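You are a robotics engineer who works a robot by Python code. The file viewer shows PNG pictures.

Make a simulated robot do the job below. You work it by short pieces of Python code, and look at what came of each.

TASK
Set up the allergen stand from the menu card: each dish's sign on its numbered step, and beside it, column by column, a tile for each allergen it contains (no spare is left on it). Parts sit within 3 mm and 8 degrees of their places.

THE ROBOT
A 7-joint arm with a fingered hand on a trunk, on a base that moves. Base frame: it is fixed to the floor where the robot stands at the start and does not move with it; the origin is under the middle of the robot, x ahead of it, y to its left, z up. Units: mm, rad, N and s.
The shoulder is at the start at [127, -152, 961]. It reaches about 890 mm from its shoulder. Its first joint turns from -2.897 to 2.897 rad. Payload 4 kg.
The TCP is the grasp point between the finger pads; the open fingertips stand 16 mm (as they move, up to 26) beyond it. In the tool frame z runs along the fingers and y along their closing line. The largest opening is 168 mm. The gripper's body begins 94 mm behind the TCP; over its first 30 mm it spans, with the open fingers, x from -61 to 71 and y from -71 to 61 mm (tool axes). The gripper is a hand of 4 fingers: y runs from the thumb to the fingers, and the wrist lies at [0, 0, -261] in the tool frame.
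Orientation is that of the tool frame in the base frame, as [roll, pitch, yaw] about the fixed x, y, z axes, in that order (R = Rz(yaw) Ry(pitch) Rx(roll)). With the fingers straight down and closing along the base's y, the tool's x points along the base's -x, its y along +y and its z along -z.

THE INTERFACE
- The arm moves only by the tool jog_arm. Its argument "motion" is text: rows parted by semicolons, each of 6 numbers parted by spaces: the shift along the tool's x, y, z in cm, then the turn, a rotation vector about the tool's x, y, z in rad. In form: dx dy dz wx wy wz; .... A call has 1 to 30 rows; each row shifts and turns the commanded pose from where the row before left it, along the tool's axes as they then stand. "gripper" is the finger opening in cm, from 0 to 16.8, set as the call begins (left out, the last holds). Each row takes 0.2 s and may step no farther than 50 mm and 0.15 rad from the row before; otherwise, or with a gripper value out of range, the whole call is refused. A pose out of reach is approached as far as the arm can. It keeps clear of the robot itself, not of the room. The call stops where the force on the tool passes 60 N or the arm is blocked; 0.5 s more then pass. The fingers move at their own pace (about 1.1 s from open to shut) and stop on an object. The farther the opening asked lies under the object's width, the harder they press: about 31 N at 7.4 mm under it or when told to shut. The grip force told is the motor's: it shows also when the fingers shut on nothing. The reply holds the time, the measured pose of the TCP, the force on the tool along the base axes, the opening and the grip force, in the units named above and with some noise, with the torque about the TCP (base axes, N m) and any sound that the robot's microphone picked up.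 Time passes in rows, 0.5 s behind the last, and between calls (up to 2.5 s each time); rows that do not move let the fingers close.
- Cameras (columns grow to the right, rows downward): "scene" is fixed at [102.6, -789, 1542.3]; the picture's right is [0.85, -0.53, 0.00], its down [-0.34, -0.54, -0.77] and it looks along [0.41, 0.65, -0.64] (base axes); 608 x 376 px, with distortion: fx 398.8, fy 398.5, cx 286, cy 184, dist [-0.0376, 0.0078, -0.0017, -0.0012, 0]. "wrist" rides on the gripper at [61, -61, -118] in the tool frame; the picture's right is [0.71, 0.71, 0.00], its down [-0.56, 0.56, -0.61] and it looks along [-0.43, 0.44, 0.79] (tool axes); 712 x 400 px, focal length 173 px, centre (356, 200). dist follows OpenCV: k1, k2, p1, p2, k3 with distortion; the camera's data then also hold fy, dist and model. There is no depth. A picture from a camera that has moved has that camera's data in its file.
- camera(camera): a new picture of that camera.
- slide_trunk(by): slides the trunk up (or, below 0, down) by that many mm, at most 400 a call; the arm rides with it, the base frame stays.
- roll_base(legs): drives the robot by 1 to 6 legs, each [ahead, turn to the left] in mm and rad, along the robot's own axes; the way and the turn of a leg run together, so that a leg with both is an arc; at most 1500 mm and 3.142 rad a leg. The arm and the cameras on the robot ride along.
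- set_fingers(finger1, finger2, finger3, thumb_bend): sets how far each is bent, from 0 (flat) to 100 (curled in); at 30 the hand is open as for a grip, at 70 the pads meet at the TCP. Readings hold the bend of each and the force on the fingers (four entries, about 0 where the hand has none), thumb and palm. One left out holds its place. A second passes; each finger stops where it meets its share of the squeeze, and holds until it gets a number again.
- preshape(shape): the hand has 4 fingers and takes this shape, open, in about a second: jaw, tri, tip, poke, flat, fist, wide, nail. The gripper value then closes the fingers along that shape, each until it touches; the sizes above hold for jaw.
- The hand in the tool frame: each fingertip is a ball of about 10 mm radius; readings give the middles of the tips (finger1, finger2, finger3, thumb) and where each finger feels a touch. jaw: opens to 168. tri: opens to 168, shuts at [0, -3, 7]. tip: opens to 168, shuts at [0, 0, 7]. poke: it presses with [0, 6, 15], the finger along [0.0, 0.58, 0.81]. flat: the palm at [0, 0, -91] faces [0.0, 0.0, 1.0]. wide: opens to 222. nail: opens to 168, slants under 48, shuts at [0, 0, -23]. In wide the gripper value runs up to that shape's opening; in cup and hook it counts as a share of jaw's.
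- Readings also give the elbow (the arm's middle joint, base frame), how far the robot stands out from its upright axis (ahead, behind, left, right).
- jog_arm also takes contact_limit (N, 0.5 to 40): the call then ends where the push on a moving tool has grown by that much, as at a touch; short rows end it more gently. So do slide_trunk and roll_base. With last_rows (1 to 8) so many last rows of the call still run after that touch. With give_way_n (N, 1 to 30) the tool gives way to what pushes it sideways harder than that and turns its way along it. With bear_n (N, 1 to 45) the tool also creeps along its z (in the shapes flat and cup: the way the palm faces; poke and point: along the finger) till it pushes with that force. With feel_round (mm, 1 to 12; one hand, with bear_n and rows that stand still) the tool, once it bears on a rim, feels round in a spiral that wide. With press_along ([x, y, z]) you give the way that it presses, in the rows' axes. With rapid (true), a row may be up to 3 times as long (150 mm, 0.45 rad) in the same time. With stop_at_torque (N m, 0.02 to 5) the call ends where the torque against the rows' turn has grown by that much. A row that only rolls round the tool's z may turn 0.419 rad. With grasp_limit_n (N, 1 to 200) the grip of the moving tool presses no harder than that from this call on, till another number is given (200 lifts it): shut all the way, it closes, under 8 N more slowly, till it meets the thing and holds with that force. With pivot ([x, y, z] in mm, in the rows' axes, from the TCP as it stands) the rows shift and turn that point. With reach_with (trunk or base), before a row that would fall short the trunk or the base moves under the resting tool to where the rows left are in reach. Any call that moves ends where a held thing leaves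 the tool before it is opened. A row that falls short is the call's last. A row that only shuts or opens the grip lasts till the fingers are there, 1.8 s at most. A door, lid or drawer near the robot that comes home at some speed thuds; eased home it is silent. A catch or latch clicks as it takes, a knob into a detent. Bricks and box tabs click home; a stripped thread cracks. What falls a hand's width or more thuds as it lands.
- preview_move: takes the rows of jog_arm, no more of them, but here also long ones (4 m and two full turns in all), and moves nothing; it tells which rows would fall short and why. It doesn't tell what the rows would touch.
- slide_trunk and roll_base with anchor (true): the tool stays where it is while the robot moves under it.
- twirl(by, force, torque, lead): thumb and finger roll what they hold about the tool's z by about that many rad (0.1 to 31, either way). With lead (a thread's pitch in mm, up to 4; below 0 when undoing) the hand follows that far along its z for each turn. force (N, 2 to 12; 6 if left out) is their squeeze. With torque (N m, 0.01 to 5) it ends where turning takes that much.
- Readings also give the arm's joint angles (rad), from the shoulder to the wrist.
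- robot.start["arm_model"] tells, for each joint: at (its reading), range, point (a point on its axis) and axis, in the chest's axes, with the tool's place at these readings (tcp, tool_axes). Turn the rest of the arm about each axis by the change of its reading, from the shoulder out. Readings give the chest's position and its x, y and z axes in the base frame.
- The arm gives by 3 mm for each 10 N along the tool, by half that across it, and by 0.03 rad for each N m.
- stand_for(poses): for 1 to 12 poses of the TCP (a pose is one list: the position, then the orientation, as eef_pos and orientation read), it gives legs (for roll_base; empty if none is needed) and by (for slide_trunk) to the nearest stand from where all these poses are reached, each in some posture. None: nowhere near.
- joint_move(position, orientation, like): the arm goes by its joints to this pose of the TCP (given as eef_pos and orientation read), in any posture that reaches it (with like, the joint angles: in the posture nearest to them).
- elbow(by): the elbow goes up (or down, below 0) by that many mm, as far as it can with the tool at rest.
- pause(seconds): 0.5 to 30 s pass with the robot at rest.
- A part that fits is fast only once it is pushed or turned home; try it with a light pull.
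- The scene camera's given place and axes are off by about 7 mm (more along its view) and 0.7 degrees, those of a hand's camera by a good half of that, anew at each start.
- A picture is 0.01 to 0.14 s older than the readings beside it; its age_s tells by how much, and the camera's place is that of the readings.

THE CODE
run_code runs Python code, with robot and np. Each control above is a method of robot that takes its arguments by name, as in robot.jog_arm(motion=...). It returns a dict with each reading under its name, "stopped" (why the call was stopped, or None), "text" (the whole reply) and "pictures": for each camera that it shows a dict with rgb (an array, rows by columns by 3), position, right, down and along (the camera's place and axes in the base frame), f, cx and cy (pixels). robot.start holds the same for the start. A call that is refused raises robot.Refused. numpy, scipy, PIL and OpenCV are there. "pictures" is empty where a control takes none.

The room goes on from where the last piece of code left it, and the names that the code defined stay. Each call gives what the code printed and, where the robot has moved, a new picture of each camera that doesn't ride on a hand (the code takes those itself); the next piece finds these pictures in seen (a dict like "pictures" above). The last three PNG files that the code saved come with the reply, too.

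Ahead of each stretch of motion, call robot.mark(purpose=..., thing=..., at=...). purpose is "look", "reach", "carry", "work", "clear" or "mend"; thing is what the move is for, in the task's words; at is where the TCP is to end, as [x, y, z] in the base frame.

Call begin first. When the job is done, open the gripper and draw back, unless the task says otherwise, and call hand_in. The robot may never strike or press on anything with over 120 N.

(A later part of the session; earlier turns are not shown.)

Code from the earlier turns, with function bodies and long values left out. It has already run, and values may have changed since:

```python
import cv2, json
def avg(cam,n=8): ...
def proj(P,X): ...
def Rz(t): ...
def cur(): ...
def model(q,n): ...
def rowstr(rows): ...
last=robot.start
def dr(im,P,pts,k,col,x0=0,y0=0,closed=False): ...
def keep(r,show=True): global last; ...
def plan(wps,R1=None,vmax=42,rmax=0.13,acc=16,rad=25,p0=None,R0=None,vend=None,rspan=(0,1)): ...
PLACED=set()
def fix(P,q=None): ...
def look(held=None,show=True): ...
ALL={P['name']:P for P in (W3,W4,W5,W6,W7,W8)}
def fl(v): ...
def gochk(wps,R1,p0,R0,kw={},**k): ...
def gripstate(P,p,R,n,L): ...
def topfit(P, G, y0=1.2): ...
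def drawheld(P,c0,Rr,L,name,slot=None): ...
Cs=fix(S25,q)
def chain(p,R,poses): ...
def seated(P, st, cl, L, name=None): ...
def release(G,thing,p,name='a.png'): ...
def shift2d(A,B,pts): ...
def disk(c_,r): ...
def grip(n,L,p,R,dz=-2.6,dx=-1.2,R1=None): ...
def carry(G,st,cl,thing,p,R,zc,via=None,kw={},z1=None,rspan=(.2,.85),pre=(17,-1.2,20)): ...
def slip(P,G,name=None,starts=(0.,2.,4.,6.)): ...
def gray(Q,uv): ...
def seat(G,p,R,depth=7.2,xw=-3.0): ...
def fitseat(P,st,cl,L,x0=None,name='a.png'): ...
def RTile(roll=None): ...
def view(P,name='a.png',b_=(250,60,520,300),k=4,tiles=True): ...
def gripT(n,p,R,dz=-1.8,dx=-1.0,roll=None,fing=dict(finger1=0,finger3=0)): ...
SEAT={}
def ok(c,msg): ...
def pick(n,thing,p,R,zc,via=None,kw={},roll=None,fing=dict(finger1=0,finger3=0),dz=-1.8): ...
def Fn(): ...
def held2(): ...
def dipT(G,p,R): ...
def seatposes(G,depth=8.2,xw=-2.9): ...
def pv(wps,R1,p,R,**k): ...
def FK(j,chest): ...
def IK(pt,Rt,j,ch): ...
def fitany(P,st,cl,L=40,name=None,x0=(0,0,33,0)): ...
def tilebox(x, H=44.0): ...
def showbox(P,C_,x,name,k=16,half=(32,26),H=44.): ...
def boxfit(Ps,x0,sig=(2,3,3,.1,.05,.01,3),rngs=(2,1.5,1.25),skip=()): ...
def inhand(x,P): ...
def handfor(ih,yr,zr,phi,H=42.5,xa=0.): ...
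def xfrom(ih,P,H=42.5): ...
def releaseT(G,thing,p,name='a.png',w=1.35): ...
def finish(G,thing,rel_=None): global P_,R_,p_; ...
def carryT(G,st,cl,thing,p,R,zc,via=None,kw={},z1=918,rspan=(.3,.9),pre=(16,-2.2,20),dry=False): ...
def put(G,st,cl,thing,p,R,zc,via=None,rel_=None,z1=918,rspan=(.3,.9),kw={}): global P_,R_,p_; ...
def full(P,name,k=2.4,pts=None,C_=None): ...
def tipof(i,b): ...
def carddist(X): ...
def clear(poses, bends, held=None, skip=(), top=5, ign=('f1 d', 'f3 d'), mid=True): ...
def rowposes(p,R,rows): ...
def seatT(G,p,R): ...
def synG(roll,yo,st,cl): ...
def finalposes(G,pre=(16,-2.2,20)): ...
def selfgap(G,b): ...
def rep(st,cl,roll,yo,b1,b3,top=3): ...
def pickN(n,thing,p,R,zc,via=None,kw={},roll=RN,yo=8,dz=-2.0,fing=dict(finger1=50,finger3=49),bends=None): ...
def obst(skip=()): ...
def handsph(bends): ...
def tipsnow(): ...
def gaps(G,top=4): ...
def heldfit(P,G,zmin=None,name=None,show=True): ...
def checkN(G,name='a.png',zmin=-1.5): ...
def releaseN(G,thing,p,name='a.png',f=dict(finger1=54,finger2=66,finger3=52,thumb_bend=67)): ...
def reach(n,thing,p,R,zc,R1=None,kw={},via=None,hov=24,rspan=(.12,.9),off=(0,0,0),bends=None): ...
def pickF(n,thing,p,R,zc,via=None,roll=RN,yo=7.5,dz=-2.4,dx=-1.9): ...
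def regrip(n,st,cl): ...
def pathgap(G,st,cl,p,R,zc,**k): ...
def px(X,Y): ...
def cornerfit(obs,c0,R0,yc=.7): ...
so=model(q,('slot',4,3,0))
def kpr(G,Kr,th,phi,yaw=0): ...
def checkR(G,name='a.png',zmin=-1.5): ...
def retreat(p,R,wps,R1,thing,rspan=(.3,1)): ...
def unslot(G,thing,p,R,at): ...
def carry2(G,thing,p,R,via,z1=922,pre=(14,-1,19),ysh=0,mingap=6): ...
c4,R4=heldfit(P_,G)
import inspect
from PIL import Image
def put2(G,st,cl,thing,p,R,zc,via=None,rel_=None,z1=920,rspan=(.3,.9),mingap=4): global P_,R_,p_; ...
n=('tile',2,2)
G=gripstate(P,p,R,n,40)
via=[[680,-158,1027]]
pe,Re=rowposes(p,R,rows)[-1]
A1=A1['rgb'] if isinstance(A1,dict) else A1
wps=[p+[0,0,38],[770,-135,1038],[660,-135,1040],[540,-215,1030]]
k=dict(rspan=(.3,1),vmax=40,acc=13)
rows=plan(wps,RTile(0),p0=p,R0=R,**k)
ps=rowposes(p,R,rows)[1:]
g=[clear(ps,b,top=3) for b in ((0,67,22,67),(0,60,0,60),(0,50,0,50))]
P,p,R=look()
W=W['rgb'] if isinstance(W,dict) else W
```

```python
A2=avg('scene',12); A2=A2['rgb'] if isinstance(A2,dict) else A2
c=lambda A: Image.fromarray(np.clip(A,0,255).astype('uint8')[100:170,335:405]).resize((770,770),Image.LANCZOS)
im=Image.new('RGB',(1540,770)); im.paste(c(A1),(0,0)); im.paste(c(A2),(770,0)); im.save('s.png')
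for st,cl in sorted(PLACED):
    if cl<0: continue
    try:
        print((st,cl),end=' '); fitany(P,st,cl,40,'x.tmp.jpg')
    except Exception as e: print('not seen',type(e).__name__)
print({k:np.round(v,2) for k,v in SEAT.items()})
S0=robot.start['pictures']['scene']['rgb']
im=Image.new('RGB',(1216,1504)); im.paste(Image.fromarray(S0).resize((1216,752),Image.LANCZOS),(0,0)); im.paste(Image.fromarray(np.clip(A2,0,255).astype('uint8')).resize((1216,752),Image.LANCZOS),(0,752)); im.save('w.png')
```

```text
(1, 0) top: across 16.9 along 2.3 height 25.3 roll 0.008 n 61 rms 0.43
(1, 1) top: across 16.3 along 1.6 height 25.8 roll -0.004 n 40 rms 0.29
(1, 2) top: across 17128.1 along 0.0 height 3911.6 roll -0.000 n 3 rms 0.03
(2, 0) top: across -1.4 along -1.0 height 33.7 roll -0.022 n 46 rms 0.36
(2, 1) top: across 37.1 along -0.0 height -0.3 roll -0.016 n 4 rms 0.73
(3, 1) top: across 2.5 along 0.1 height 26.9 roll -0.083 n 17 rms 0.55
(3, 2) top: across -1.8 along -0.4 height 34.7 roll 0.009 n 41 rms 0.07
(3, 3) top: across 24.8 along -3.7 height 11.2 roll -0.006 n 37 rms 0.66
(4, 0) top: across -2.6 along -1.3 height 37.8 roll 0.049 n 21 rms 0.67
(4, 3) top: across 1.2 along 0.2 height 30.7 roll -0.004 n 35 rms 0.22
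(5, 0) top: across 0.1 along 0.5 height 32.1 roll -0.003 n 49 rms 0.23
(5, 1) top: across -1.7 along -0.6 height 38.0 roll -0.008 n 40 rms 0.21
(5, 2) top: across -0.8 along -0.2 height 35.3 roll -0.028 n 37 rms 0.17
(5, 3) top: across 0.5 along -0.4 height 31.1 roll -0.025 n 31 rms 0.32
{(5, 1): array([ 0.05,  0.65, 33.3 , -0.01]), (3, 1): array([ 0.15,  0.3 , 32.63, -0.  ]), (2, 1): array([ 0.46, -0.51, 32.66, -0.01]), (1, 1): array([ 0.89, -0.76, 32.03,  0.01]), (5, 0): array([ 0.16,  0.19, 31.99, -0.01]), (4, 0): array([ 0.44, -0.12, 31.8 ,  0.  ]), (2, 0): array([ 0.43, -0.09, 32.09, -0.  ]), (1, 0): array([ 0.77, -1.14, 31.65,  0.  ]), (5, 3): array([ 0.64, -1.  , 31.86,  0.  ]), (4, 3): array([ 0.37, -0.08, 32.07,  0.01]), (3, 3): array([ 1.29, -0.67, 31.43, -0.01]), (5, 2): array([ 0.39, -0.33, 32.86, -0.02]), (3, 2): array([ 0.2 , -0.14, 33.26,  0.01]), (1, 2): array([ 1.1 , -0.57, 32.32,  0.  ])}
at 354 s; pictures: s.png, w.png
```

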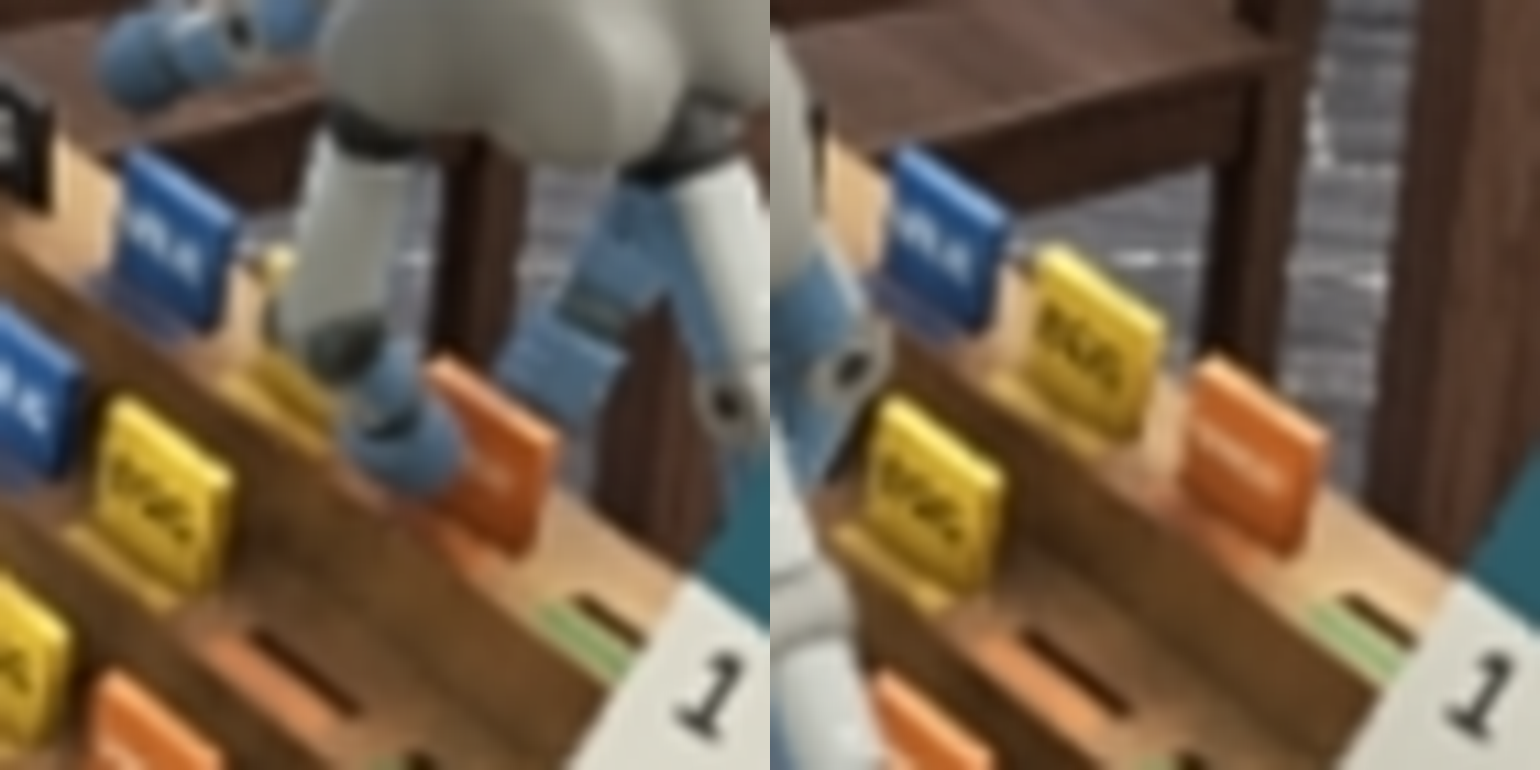

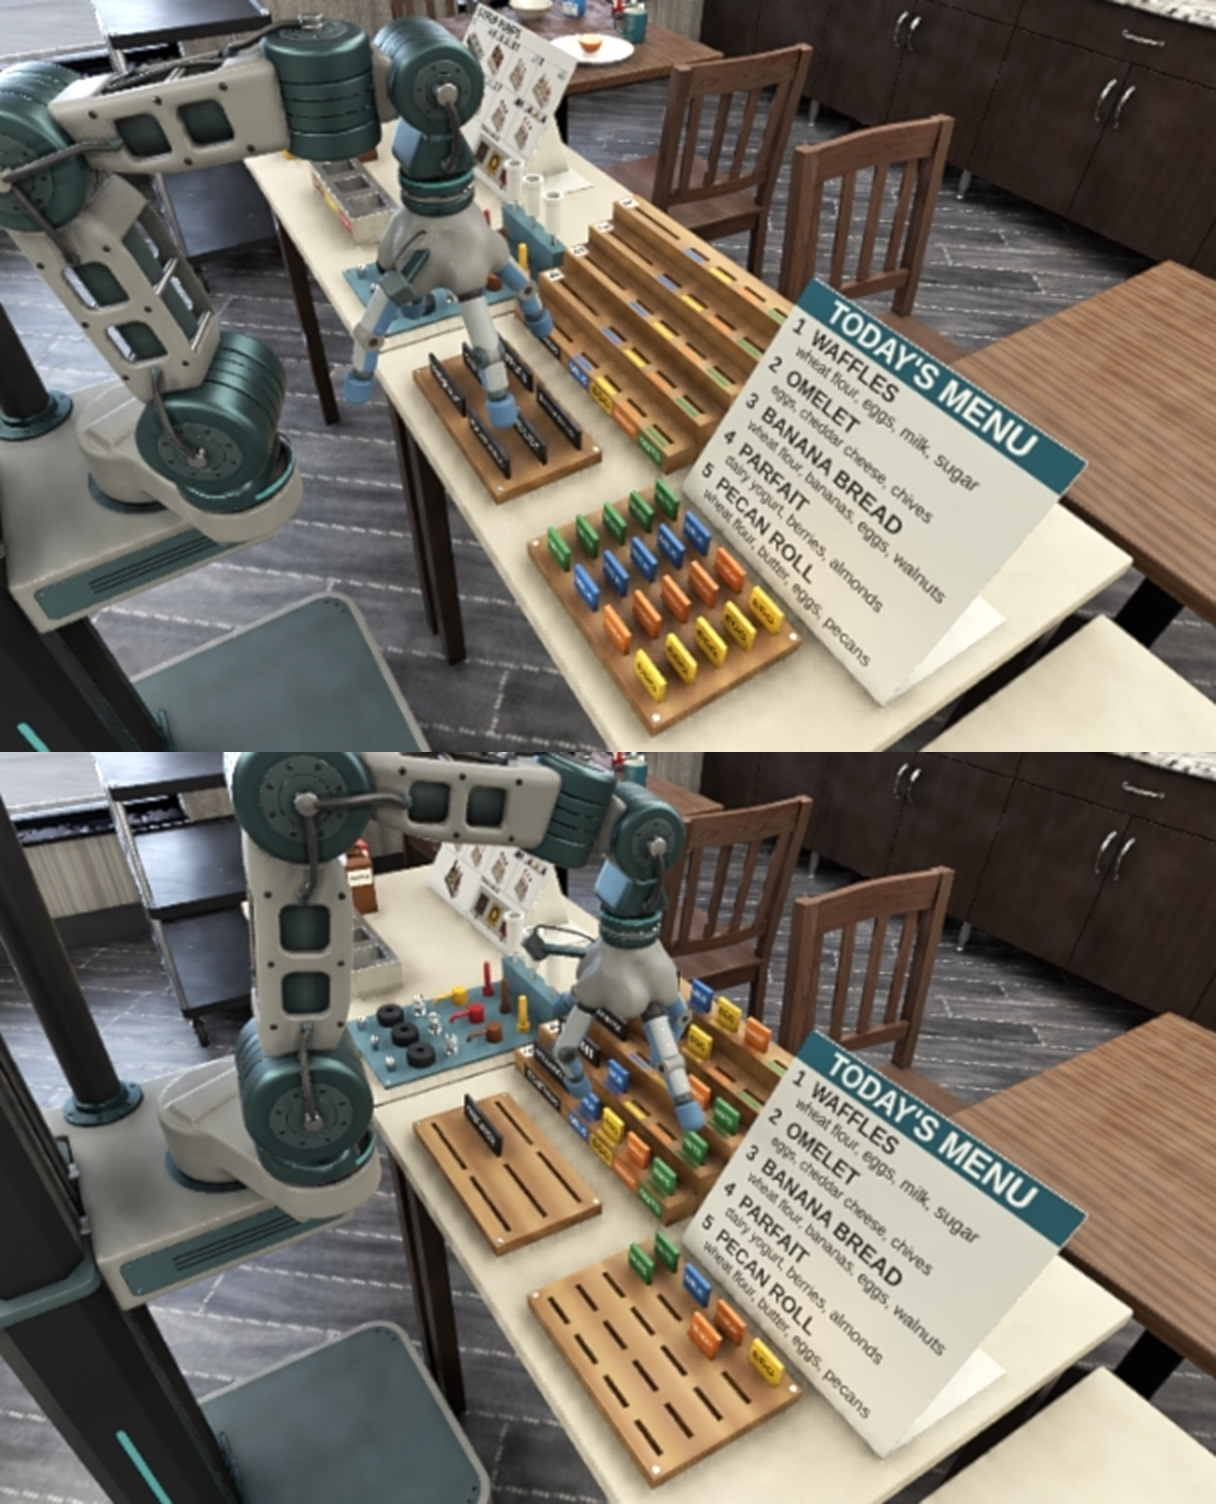

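```python
q_=cur(); Rk=Rz(q_['kyaw'])
def overlay(img,C_,b_,k):
    im=cv2.resize(np.clip(img,0,255).astype(np.uint8)[b_[1]:b_[3],b_[0]:b_[2]],None,fx=k,fy=k,interpolation=cv2.INTER_CUBIC)
    for st,cl in PLACED:
        L=q_['gw'] if cl<0 else 40; so=model(q_,('slot',st,cl,0))
        dr(im,C_,np.array([so+Rk@v for v in ([-3,L/2,33],[3,L/2,33],[3,-L/2,33],[-3,-L/2,33])]),k,(255,0,255),b_[0],b_[1],True)
    return im
Image.fromarray(np.rot90(overlay(W,fix(P,P['q']),(345,0,712,245),5),2)).save('w.png')
print(Cs['position'],Cs.get('dist'),Cs['f'])
Image.fromarray(overlay(A1,Cs,(250,88,410,245),9)).save('s.png')
```

```text
[ 102.61 -781.27 1536.04] [-0.04  0.01 -0.   -0.    0.  ] 398.8
at 354 s; pictures: w.png, s.png
```

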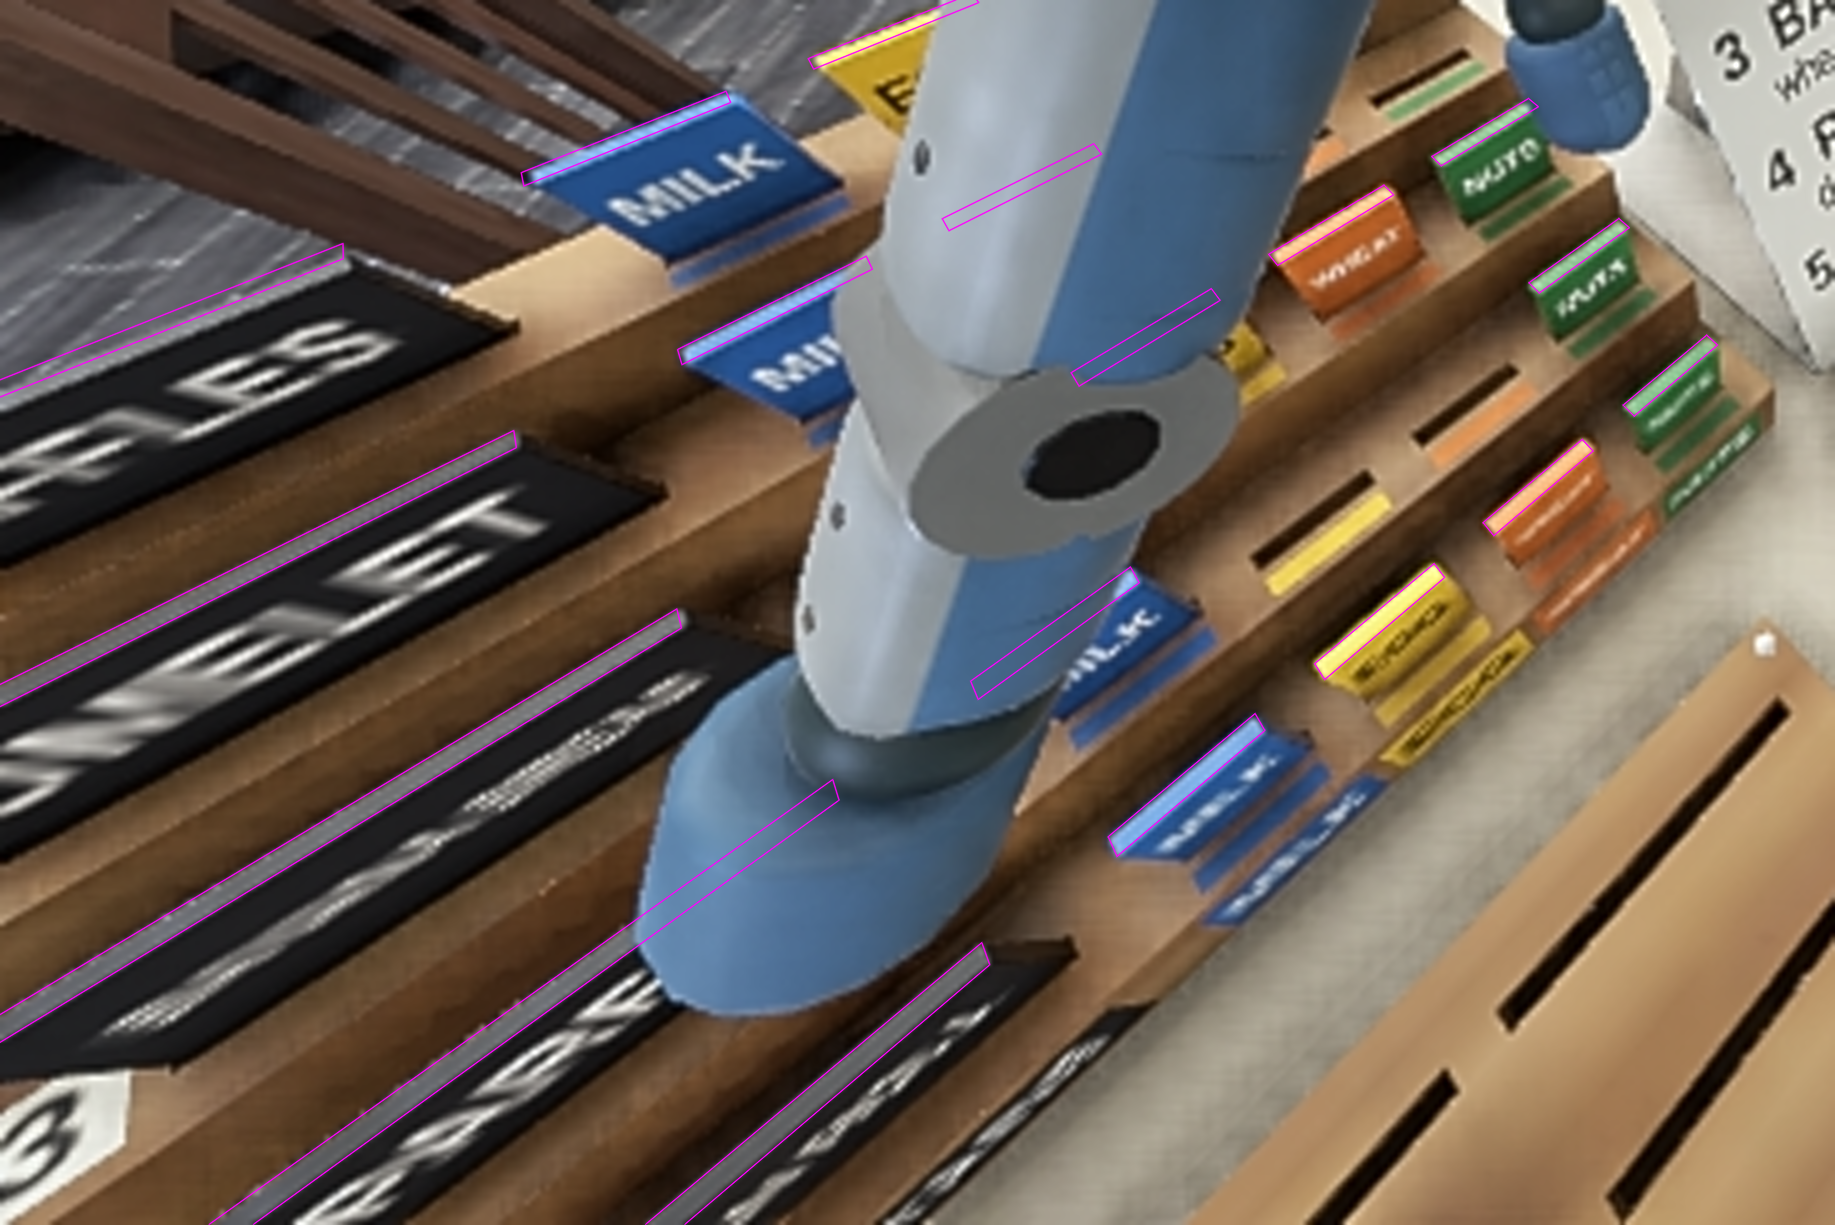

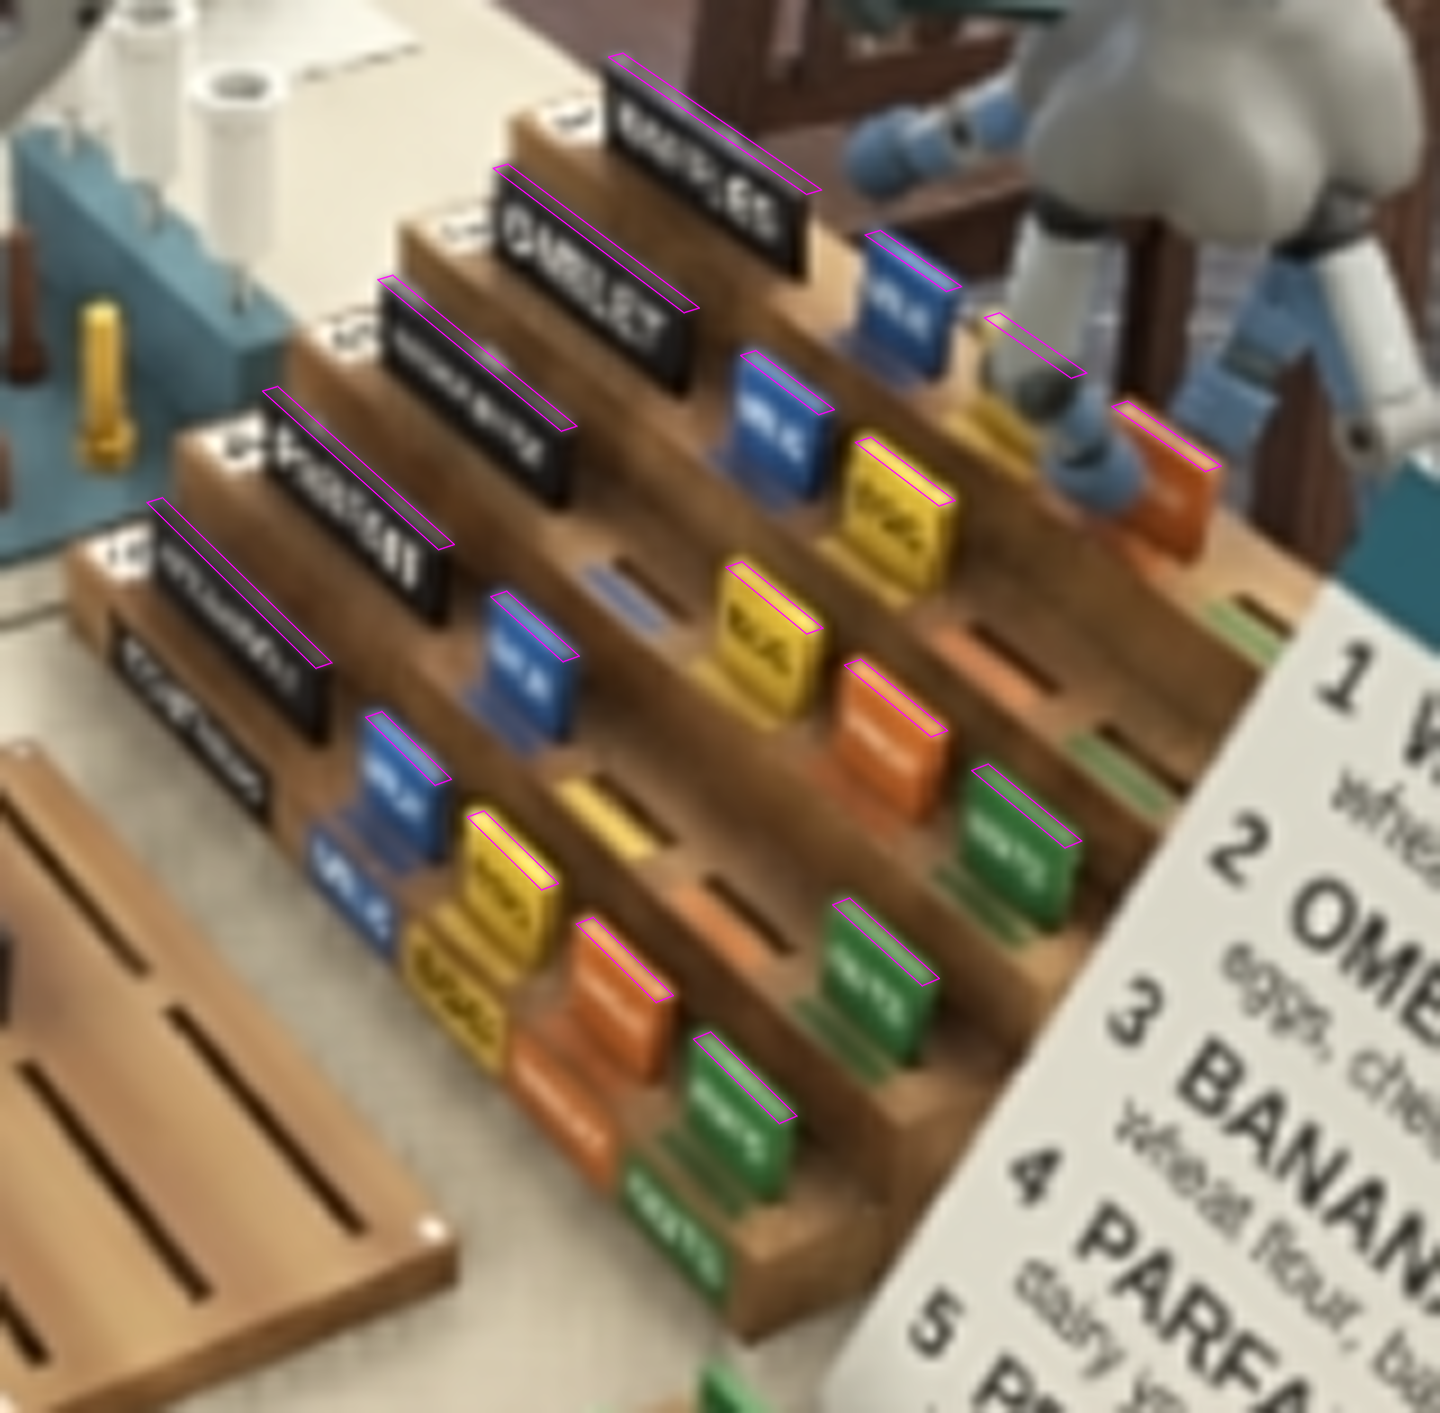

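```python
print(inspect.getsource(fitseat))
so=model(q_,('slot',1,-1,0)); print(so,q_['gw'],q_['ksl'],q_['ktl'],{k:v for k,v in q_.items() if k.startswith('k')})
L=q_['gw']; c4=np.array([so+Rk@v for v in ([0,L/2,33],[0,0,33],[0,-L/2,33])])
for nm,Pp in ALL.items():
    if (1,-1) in Pp.get('placed',()) and 'q' in Pp:
        C_=fix(Pp,Pp['q']); u=proj(C_,c4); z=(c4-C_['position'])@C_['along']
        vis=(z>0)&(u[:,0]>3)&(u[:,0]<709)&(u[:,1]>3)&(u[:,1]<397)
        if vis[1:].all(): print(nm,np.round(C_['position']),np.round(u).tolist())
```

```text
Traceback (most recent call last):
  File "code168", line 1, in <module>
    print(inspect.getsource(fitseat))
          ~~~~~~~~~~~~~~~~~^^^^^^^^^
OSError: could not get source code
at 354 s; pictures: none, as the robot has not moved
```

```python
so=model(q_,('slot',1,-1,0)); print(so,q_['gw'],q_['ksl'],q_['ktl'],{k:round(float(v),2) for k,v in q_.items() if k.startswith('k')})
L=q_['gw']; c4=np.array([so+Rk@v for v in ([0,L/2,33],[0,0,33],[0,-L/2,33])])
for nm,Pp in ALL.items():
    if (1,-1) in Pp.get('placed',()) and 'q' in Pp:
        C_=fix(Pp,Pp['q']); u=proj(C_,c4); z=(c4-C_['position'])@C_['along']
        vis=(z>0)&(u[:,0]>3)&(u[:,0]<709)&(u[:,1]>3)&(u[:,1]<397)
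        if vis[2]: print(nm,np.round(C_['position']),np.round(u).astype(int).tolist(),vis)
```

```text
[791.95  41.85 955.5 ] 109.96047162454853 110.93914284238063 41.09281700226398 {'kx': 609.44, 'ky': -58.67, 'kyaw': -0.02, 'kz': 835.34, 'kdx': 44.99, 'kdz': 30.04, 'kpy': 58.03, 'ksy': 105.04, 'ksl': 110.94, 'ktl': 41.09, 'kny': 178.03, 'knx': 0.19, 'kfx': -18.05, 'kry': -209.79, 'kly': 194.82, 'ksw': 6.69, 'kbt': 14.0, 'klx': -10.67, 'klw': 7.02, 'kll': 39.73, 'knw': 24.31, 'knl': 24.29}
W49 [ 715.  111. 1103.] [[412, 161], [360, 201], [322, 231]] [ True  True  True]
W50 [ 715.  111. 1103.] [[412, 161], [360, 201], [322, 231]] [ True  True  True]
W53 [510. -50. 982.] [[835, 248], [699, 280], [603, 302]] [False  True  True]
W54 [499. -50. 976.] [[823, 261], [694, 289], [602, 309]] [False  True  True]
W59 [ 595.  -51. 1042.] [[766, 110], [630, 171], [537, 212]] [False  True  True]
W60 [ 588.  -51. 1033.] [[784, 128], [642, 185], [546, 224]] [False  True  True]
W61 [ 631.  -63. 1056.] [[946, 72], [730, 169], [595, 230]] [False False  True]
W62 [ 631.  -63. 1056.] [[948, 71], [731, 169], [596, 230]] [False False  True]
W65 [ 637.  -51. 1071.] [[730, 29], [593, 110], [501, 163]] [False  True  True]
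W66 [ 630.  -52. 1061.] [[754, 45], [608, 124], [513, 176]] [False  True  True]
W67 [ 661.  -49. 1081.] [[825, 7], [635, 111], [521, 174]] [False  True  True]
W68 [ 679.  -64. 1088.] [[835, -21], [651, 93], [534, 165]] [False  True  True]
W69 [ 679.  -64. 1088.] [[837, -21], [651, 93], [534, 165]] [False  True  True]
W70 [ 679.  -64. 1088.] [[837, -21], [651, 93], [534, 165]] [False  True  True]
W71 [ 682.  -63. 1088.] [[839, -29], [650, 89], [532, 162]] [False  True  True]
W72 [ 683.  -63. 1151.] [[623, 21], [536, 87], [471, 137]] [ True  True  True]
W76 [ 672.  -82. 1115.] [[680, -1], [580, 78], [503, 138]] [False  True  True]
W77 [ 676.  -86. 1091.] [[748, -25], [624, 71], [532, 142]] [False  True  True]
W78 [ 676.  -55. 1084.] [[967, -65], [688, 85], [544, 162]] [False  True  True]
W79 [ 676.  -35. 1067.] [[1355, -97], [758, 118], [553, 192]] [False False  True]
W80 [ 675.  -34. 1067.] [[1336, -90], [755, 120], [553, 192]] [False False  True]
W81 [ 627.  -61. 1121.] [[724, 55], [604, 122], [522, 168]] [False  True  True]
W84 [ 683.  -52. 1099.] [[739, -107], [571, 23], [470, 101]] [False  True  True]
W85 [ 677.  -50. 1088.] [[776, -93], [590, 38], [482, 115]] [False  True  True]
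W86 [ 723.  -61. 1112.] [[740, -124], [576, 14], [474, 100]] [False  True  True]
W87 [ 723.  -61. 1112.] [[739, -123], [576, 14], [474, 100]] [False  True  True]
W90 [506.  11. 980.] [[679, 275], [588, 295], [522, 310]] [ True  True  True]
W91 [499.  13. 975.] [[685, 288], [594, 306], [526, 319]] [ True  True  True]
W96 [ 559.    9. 1015.] [[680, 234], [577, 264], [503, 286]] [ True  True  True]
W97 [ 546.   10. 1002.] [[684, 252], [582, 278], [509, 296]] [ True  True  True]
W98 [ 596.   -1. 1024.] [[909, 288], [697, 332], [568, 358]] [False  True  True]
W99 [ 595.   -1. 1025.] [[903, 288], [695, 331], [567, 357]] [False  True  True]
W102 [ 640.    8. 1071.] [[596, 104], [500, 160], [434, 199]] [ True  True  True]
W103 [ 630.   10. 1057.] [[610, 126], [511, 178], [443, 214]] [ True  True  True]
W104 [ 675.   -1. 1082.] [[645, 98], [528, 169], [448, 217]] [ True  True  True]
W105 [ 675.   -2. 1082.] [[646, 97], [528, 169], [449, 217]] [ True  True  True]
W108 [ 685.    8. 1101.] [[560, 30], [463, 105], [398, 155]] [ True  True  True]
W109 [ 677.   11. 1091.] [[570, 50], [471, 121], [405, 169]] [ True  True  True]
W110 [ 726.   -2. 1115.] [[566, 20], [468, 103], [401, 160]] [ True  True  True]
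W111 [ 725.   -2. 1116.] [[565, 21], [468, 104], [400, 161]] [ True  True  True]
W149 [ 496. -103.  972.] [[952, 196], [780, 237], [664, 264]] [False False  True]
W150 [ 496. -103.  972.] [[951, 196], [779, 237], [663, 264]] [False False  True]
W151 [ 488. -104.  962.] [[975, 218], [795, 254], [675, 279]] [False False  True]
W156 [ 593. -104. 1038.] [[1114, -11], [816, 107], [652, 172]] [False False  True]
W157 [ 587. -106. 1028.] [[1190, 0], [854, 121], [675, 185]] [False False  True]
W165 [ 672. -111. 1084.] [[1204, -441], [786, -130], [592, 14]] [False False  True]
W166 [ 668. -105. 1079.] [[1210, -386], [789, -95], [596, 39]] [False False  True]
W167 [ 710. -118. 1106.] [[1118, -419], [770, -135], [592, 10]] [False False  True]
W168 [ 710. -118. 1106.] [[1112, -417], [768, -135], [591, 10]] [False False  True]
W169 [ 477. -148. 1149.] [[830, 119], [723, 162], [643, 194]] [False False  True]
at 354 s; pictures: none, as the robot has not moved
```

```python
tiles=[]
def topc(x):
    a,l,h=x; return np.array([so+Rk@v for v in ([a-3,l+L/2,h],[a+3,l+L/2,h],[a+3,l-L/2,h],[a-3,l-L/2,h])])
for nm in ('W90','W96','W104','W110','W111','W169'):
    Pp=ALL[nm]; C_=fix(Pp,Pp['q']); u=proj(C_,(so+Rk@[0,-40,22])[None])[0]; k=8
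    b_=(int(min(u[0]-38,712-76)),int(u[1])-30); sub=np.clip((Pp['rgb']/255)**.7*255,0,255).astype(np.uint8)[b_[1]:b_[1]+60,b_[0]:b_[0]+76]
    im=cv2.resize(sub,None,fx=k,fy=k,interpolation=cv2.INTER_CUBIC)
    dr(im,C_,topc((0,0,33)),k,(255,0,255),b_[0],b_[1],True); dr(im,C_,topc((-2.7,0,32.5)),k,(0,255,0),b_[0],b_[1],True)
    tiles.append(np.rot90(im,2))
Image.fromarray(np.vstack([np.hstack(tiles[:3]),np.hstack(tiles[3:])])).save('a.png')
for nm in ('W72','W102','W104','W108','W110','W111'):
    try: print(nm,end=' '); fitseat(ALL[nm],1,-1,L,[-2.7,0,33,0],None)
    except Exception as e: print(e)
```

```text
W72 top: across -3.3 along 0.1 height 32.6 roll 0.001 n 127 rms 0.51
W102 top: across -2.7 along 0.4 height 32.2 roll 0.000 n 146 rms 0.46
W104 top: across -2.4 along 0.6 height 31.7 roll -0.001 n 157 rms 0.44
W108 top: across -2.5 along 0.4 height 31.4 roll 0.001 n 224 rms 0.34
W110 top: across -1.2 along 0.5 height 28.0 roll 0.001 n 215 rms 0.38
W111 top: across -1.3 along 0.6 height 28.0 roll 0.002 n 227 rms 0.37
at 354 s; pictures: a.png
```

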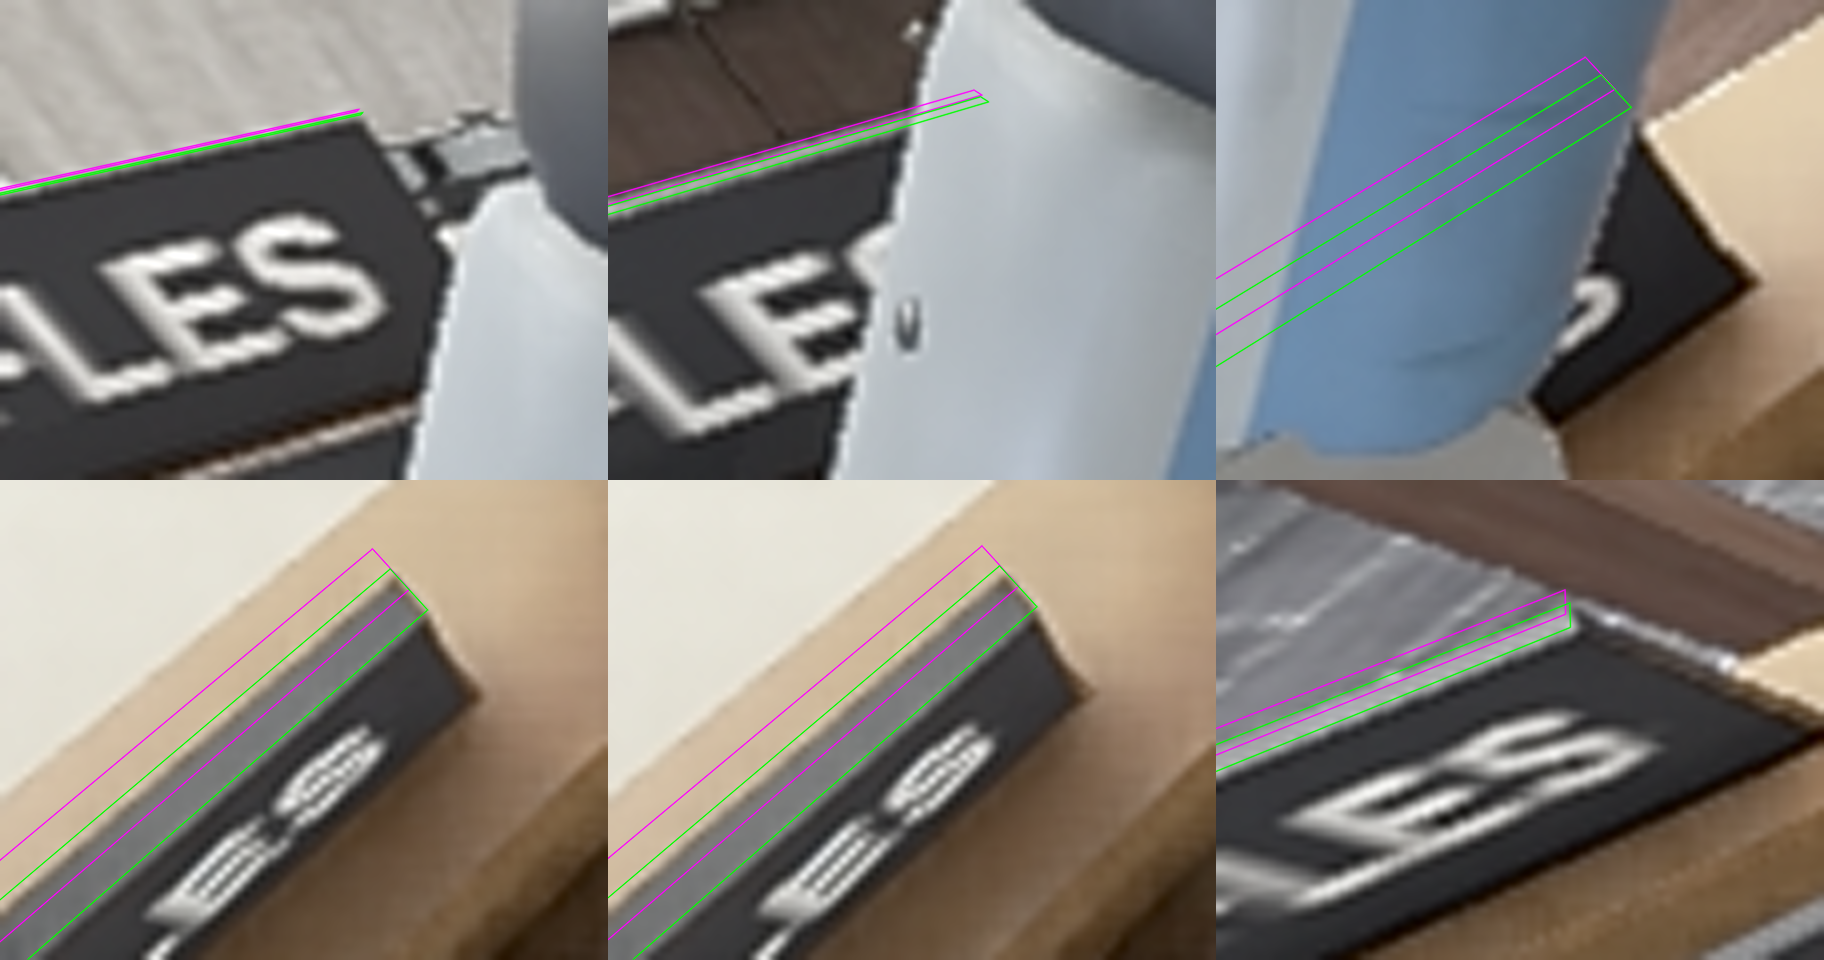

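Request:
hand_in()

```text
Handed in.
```

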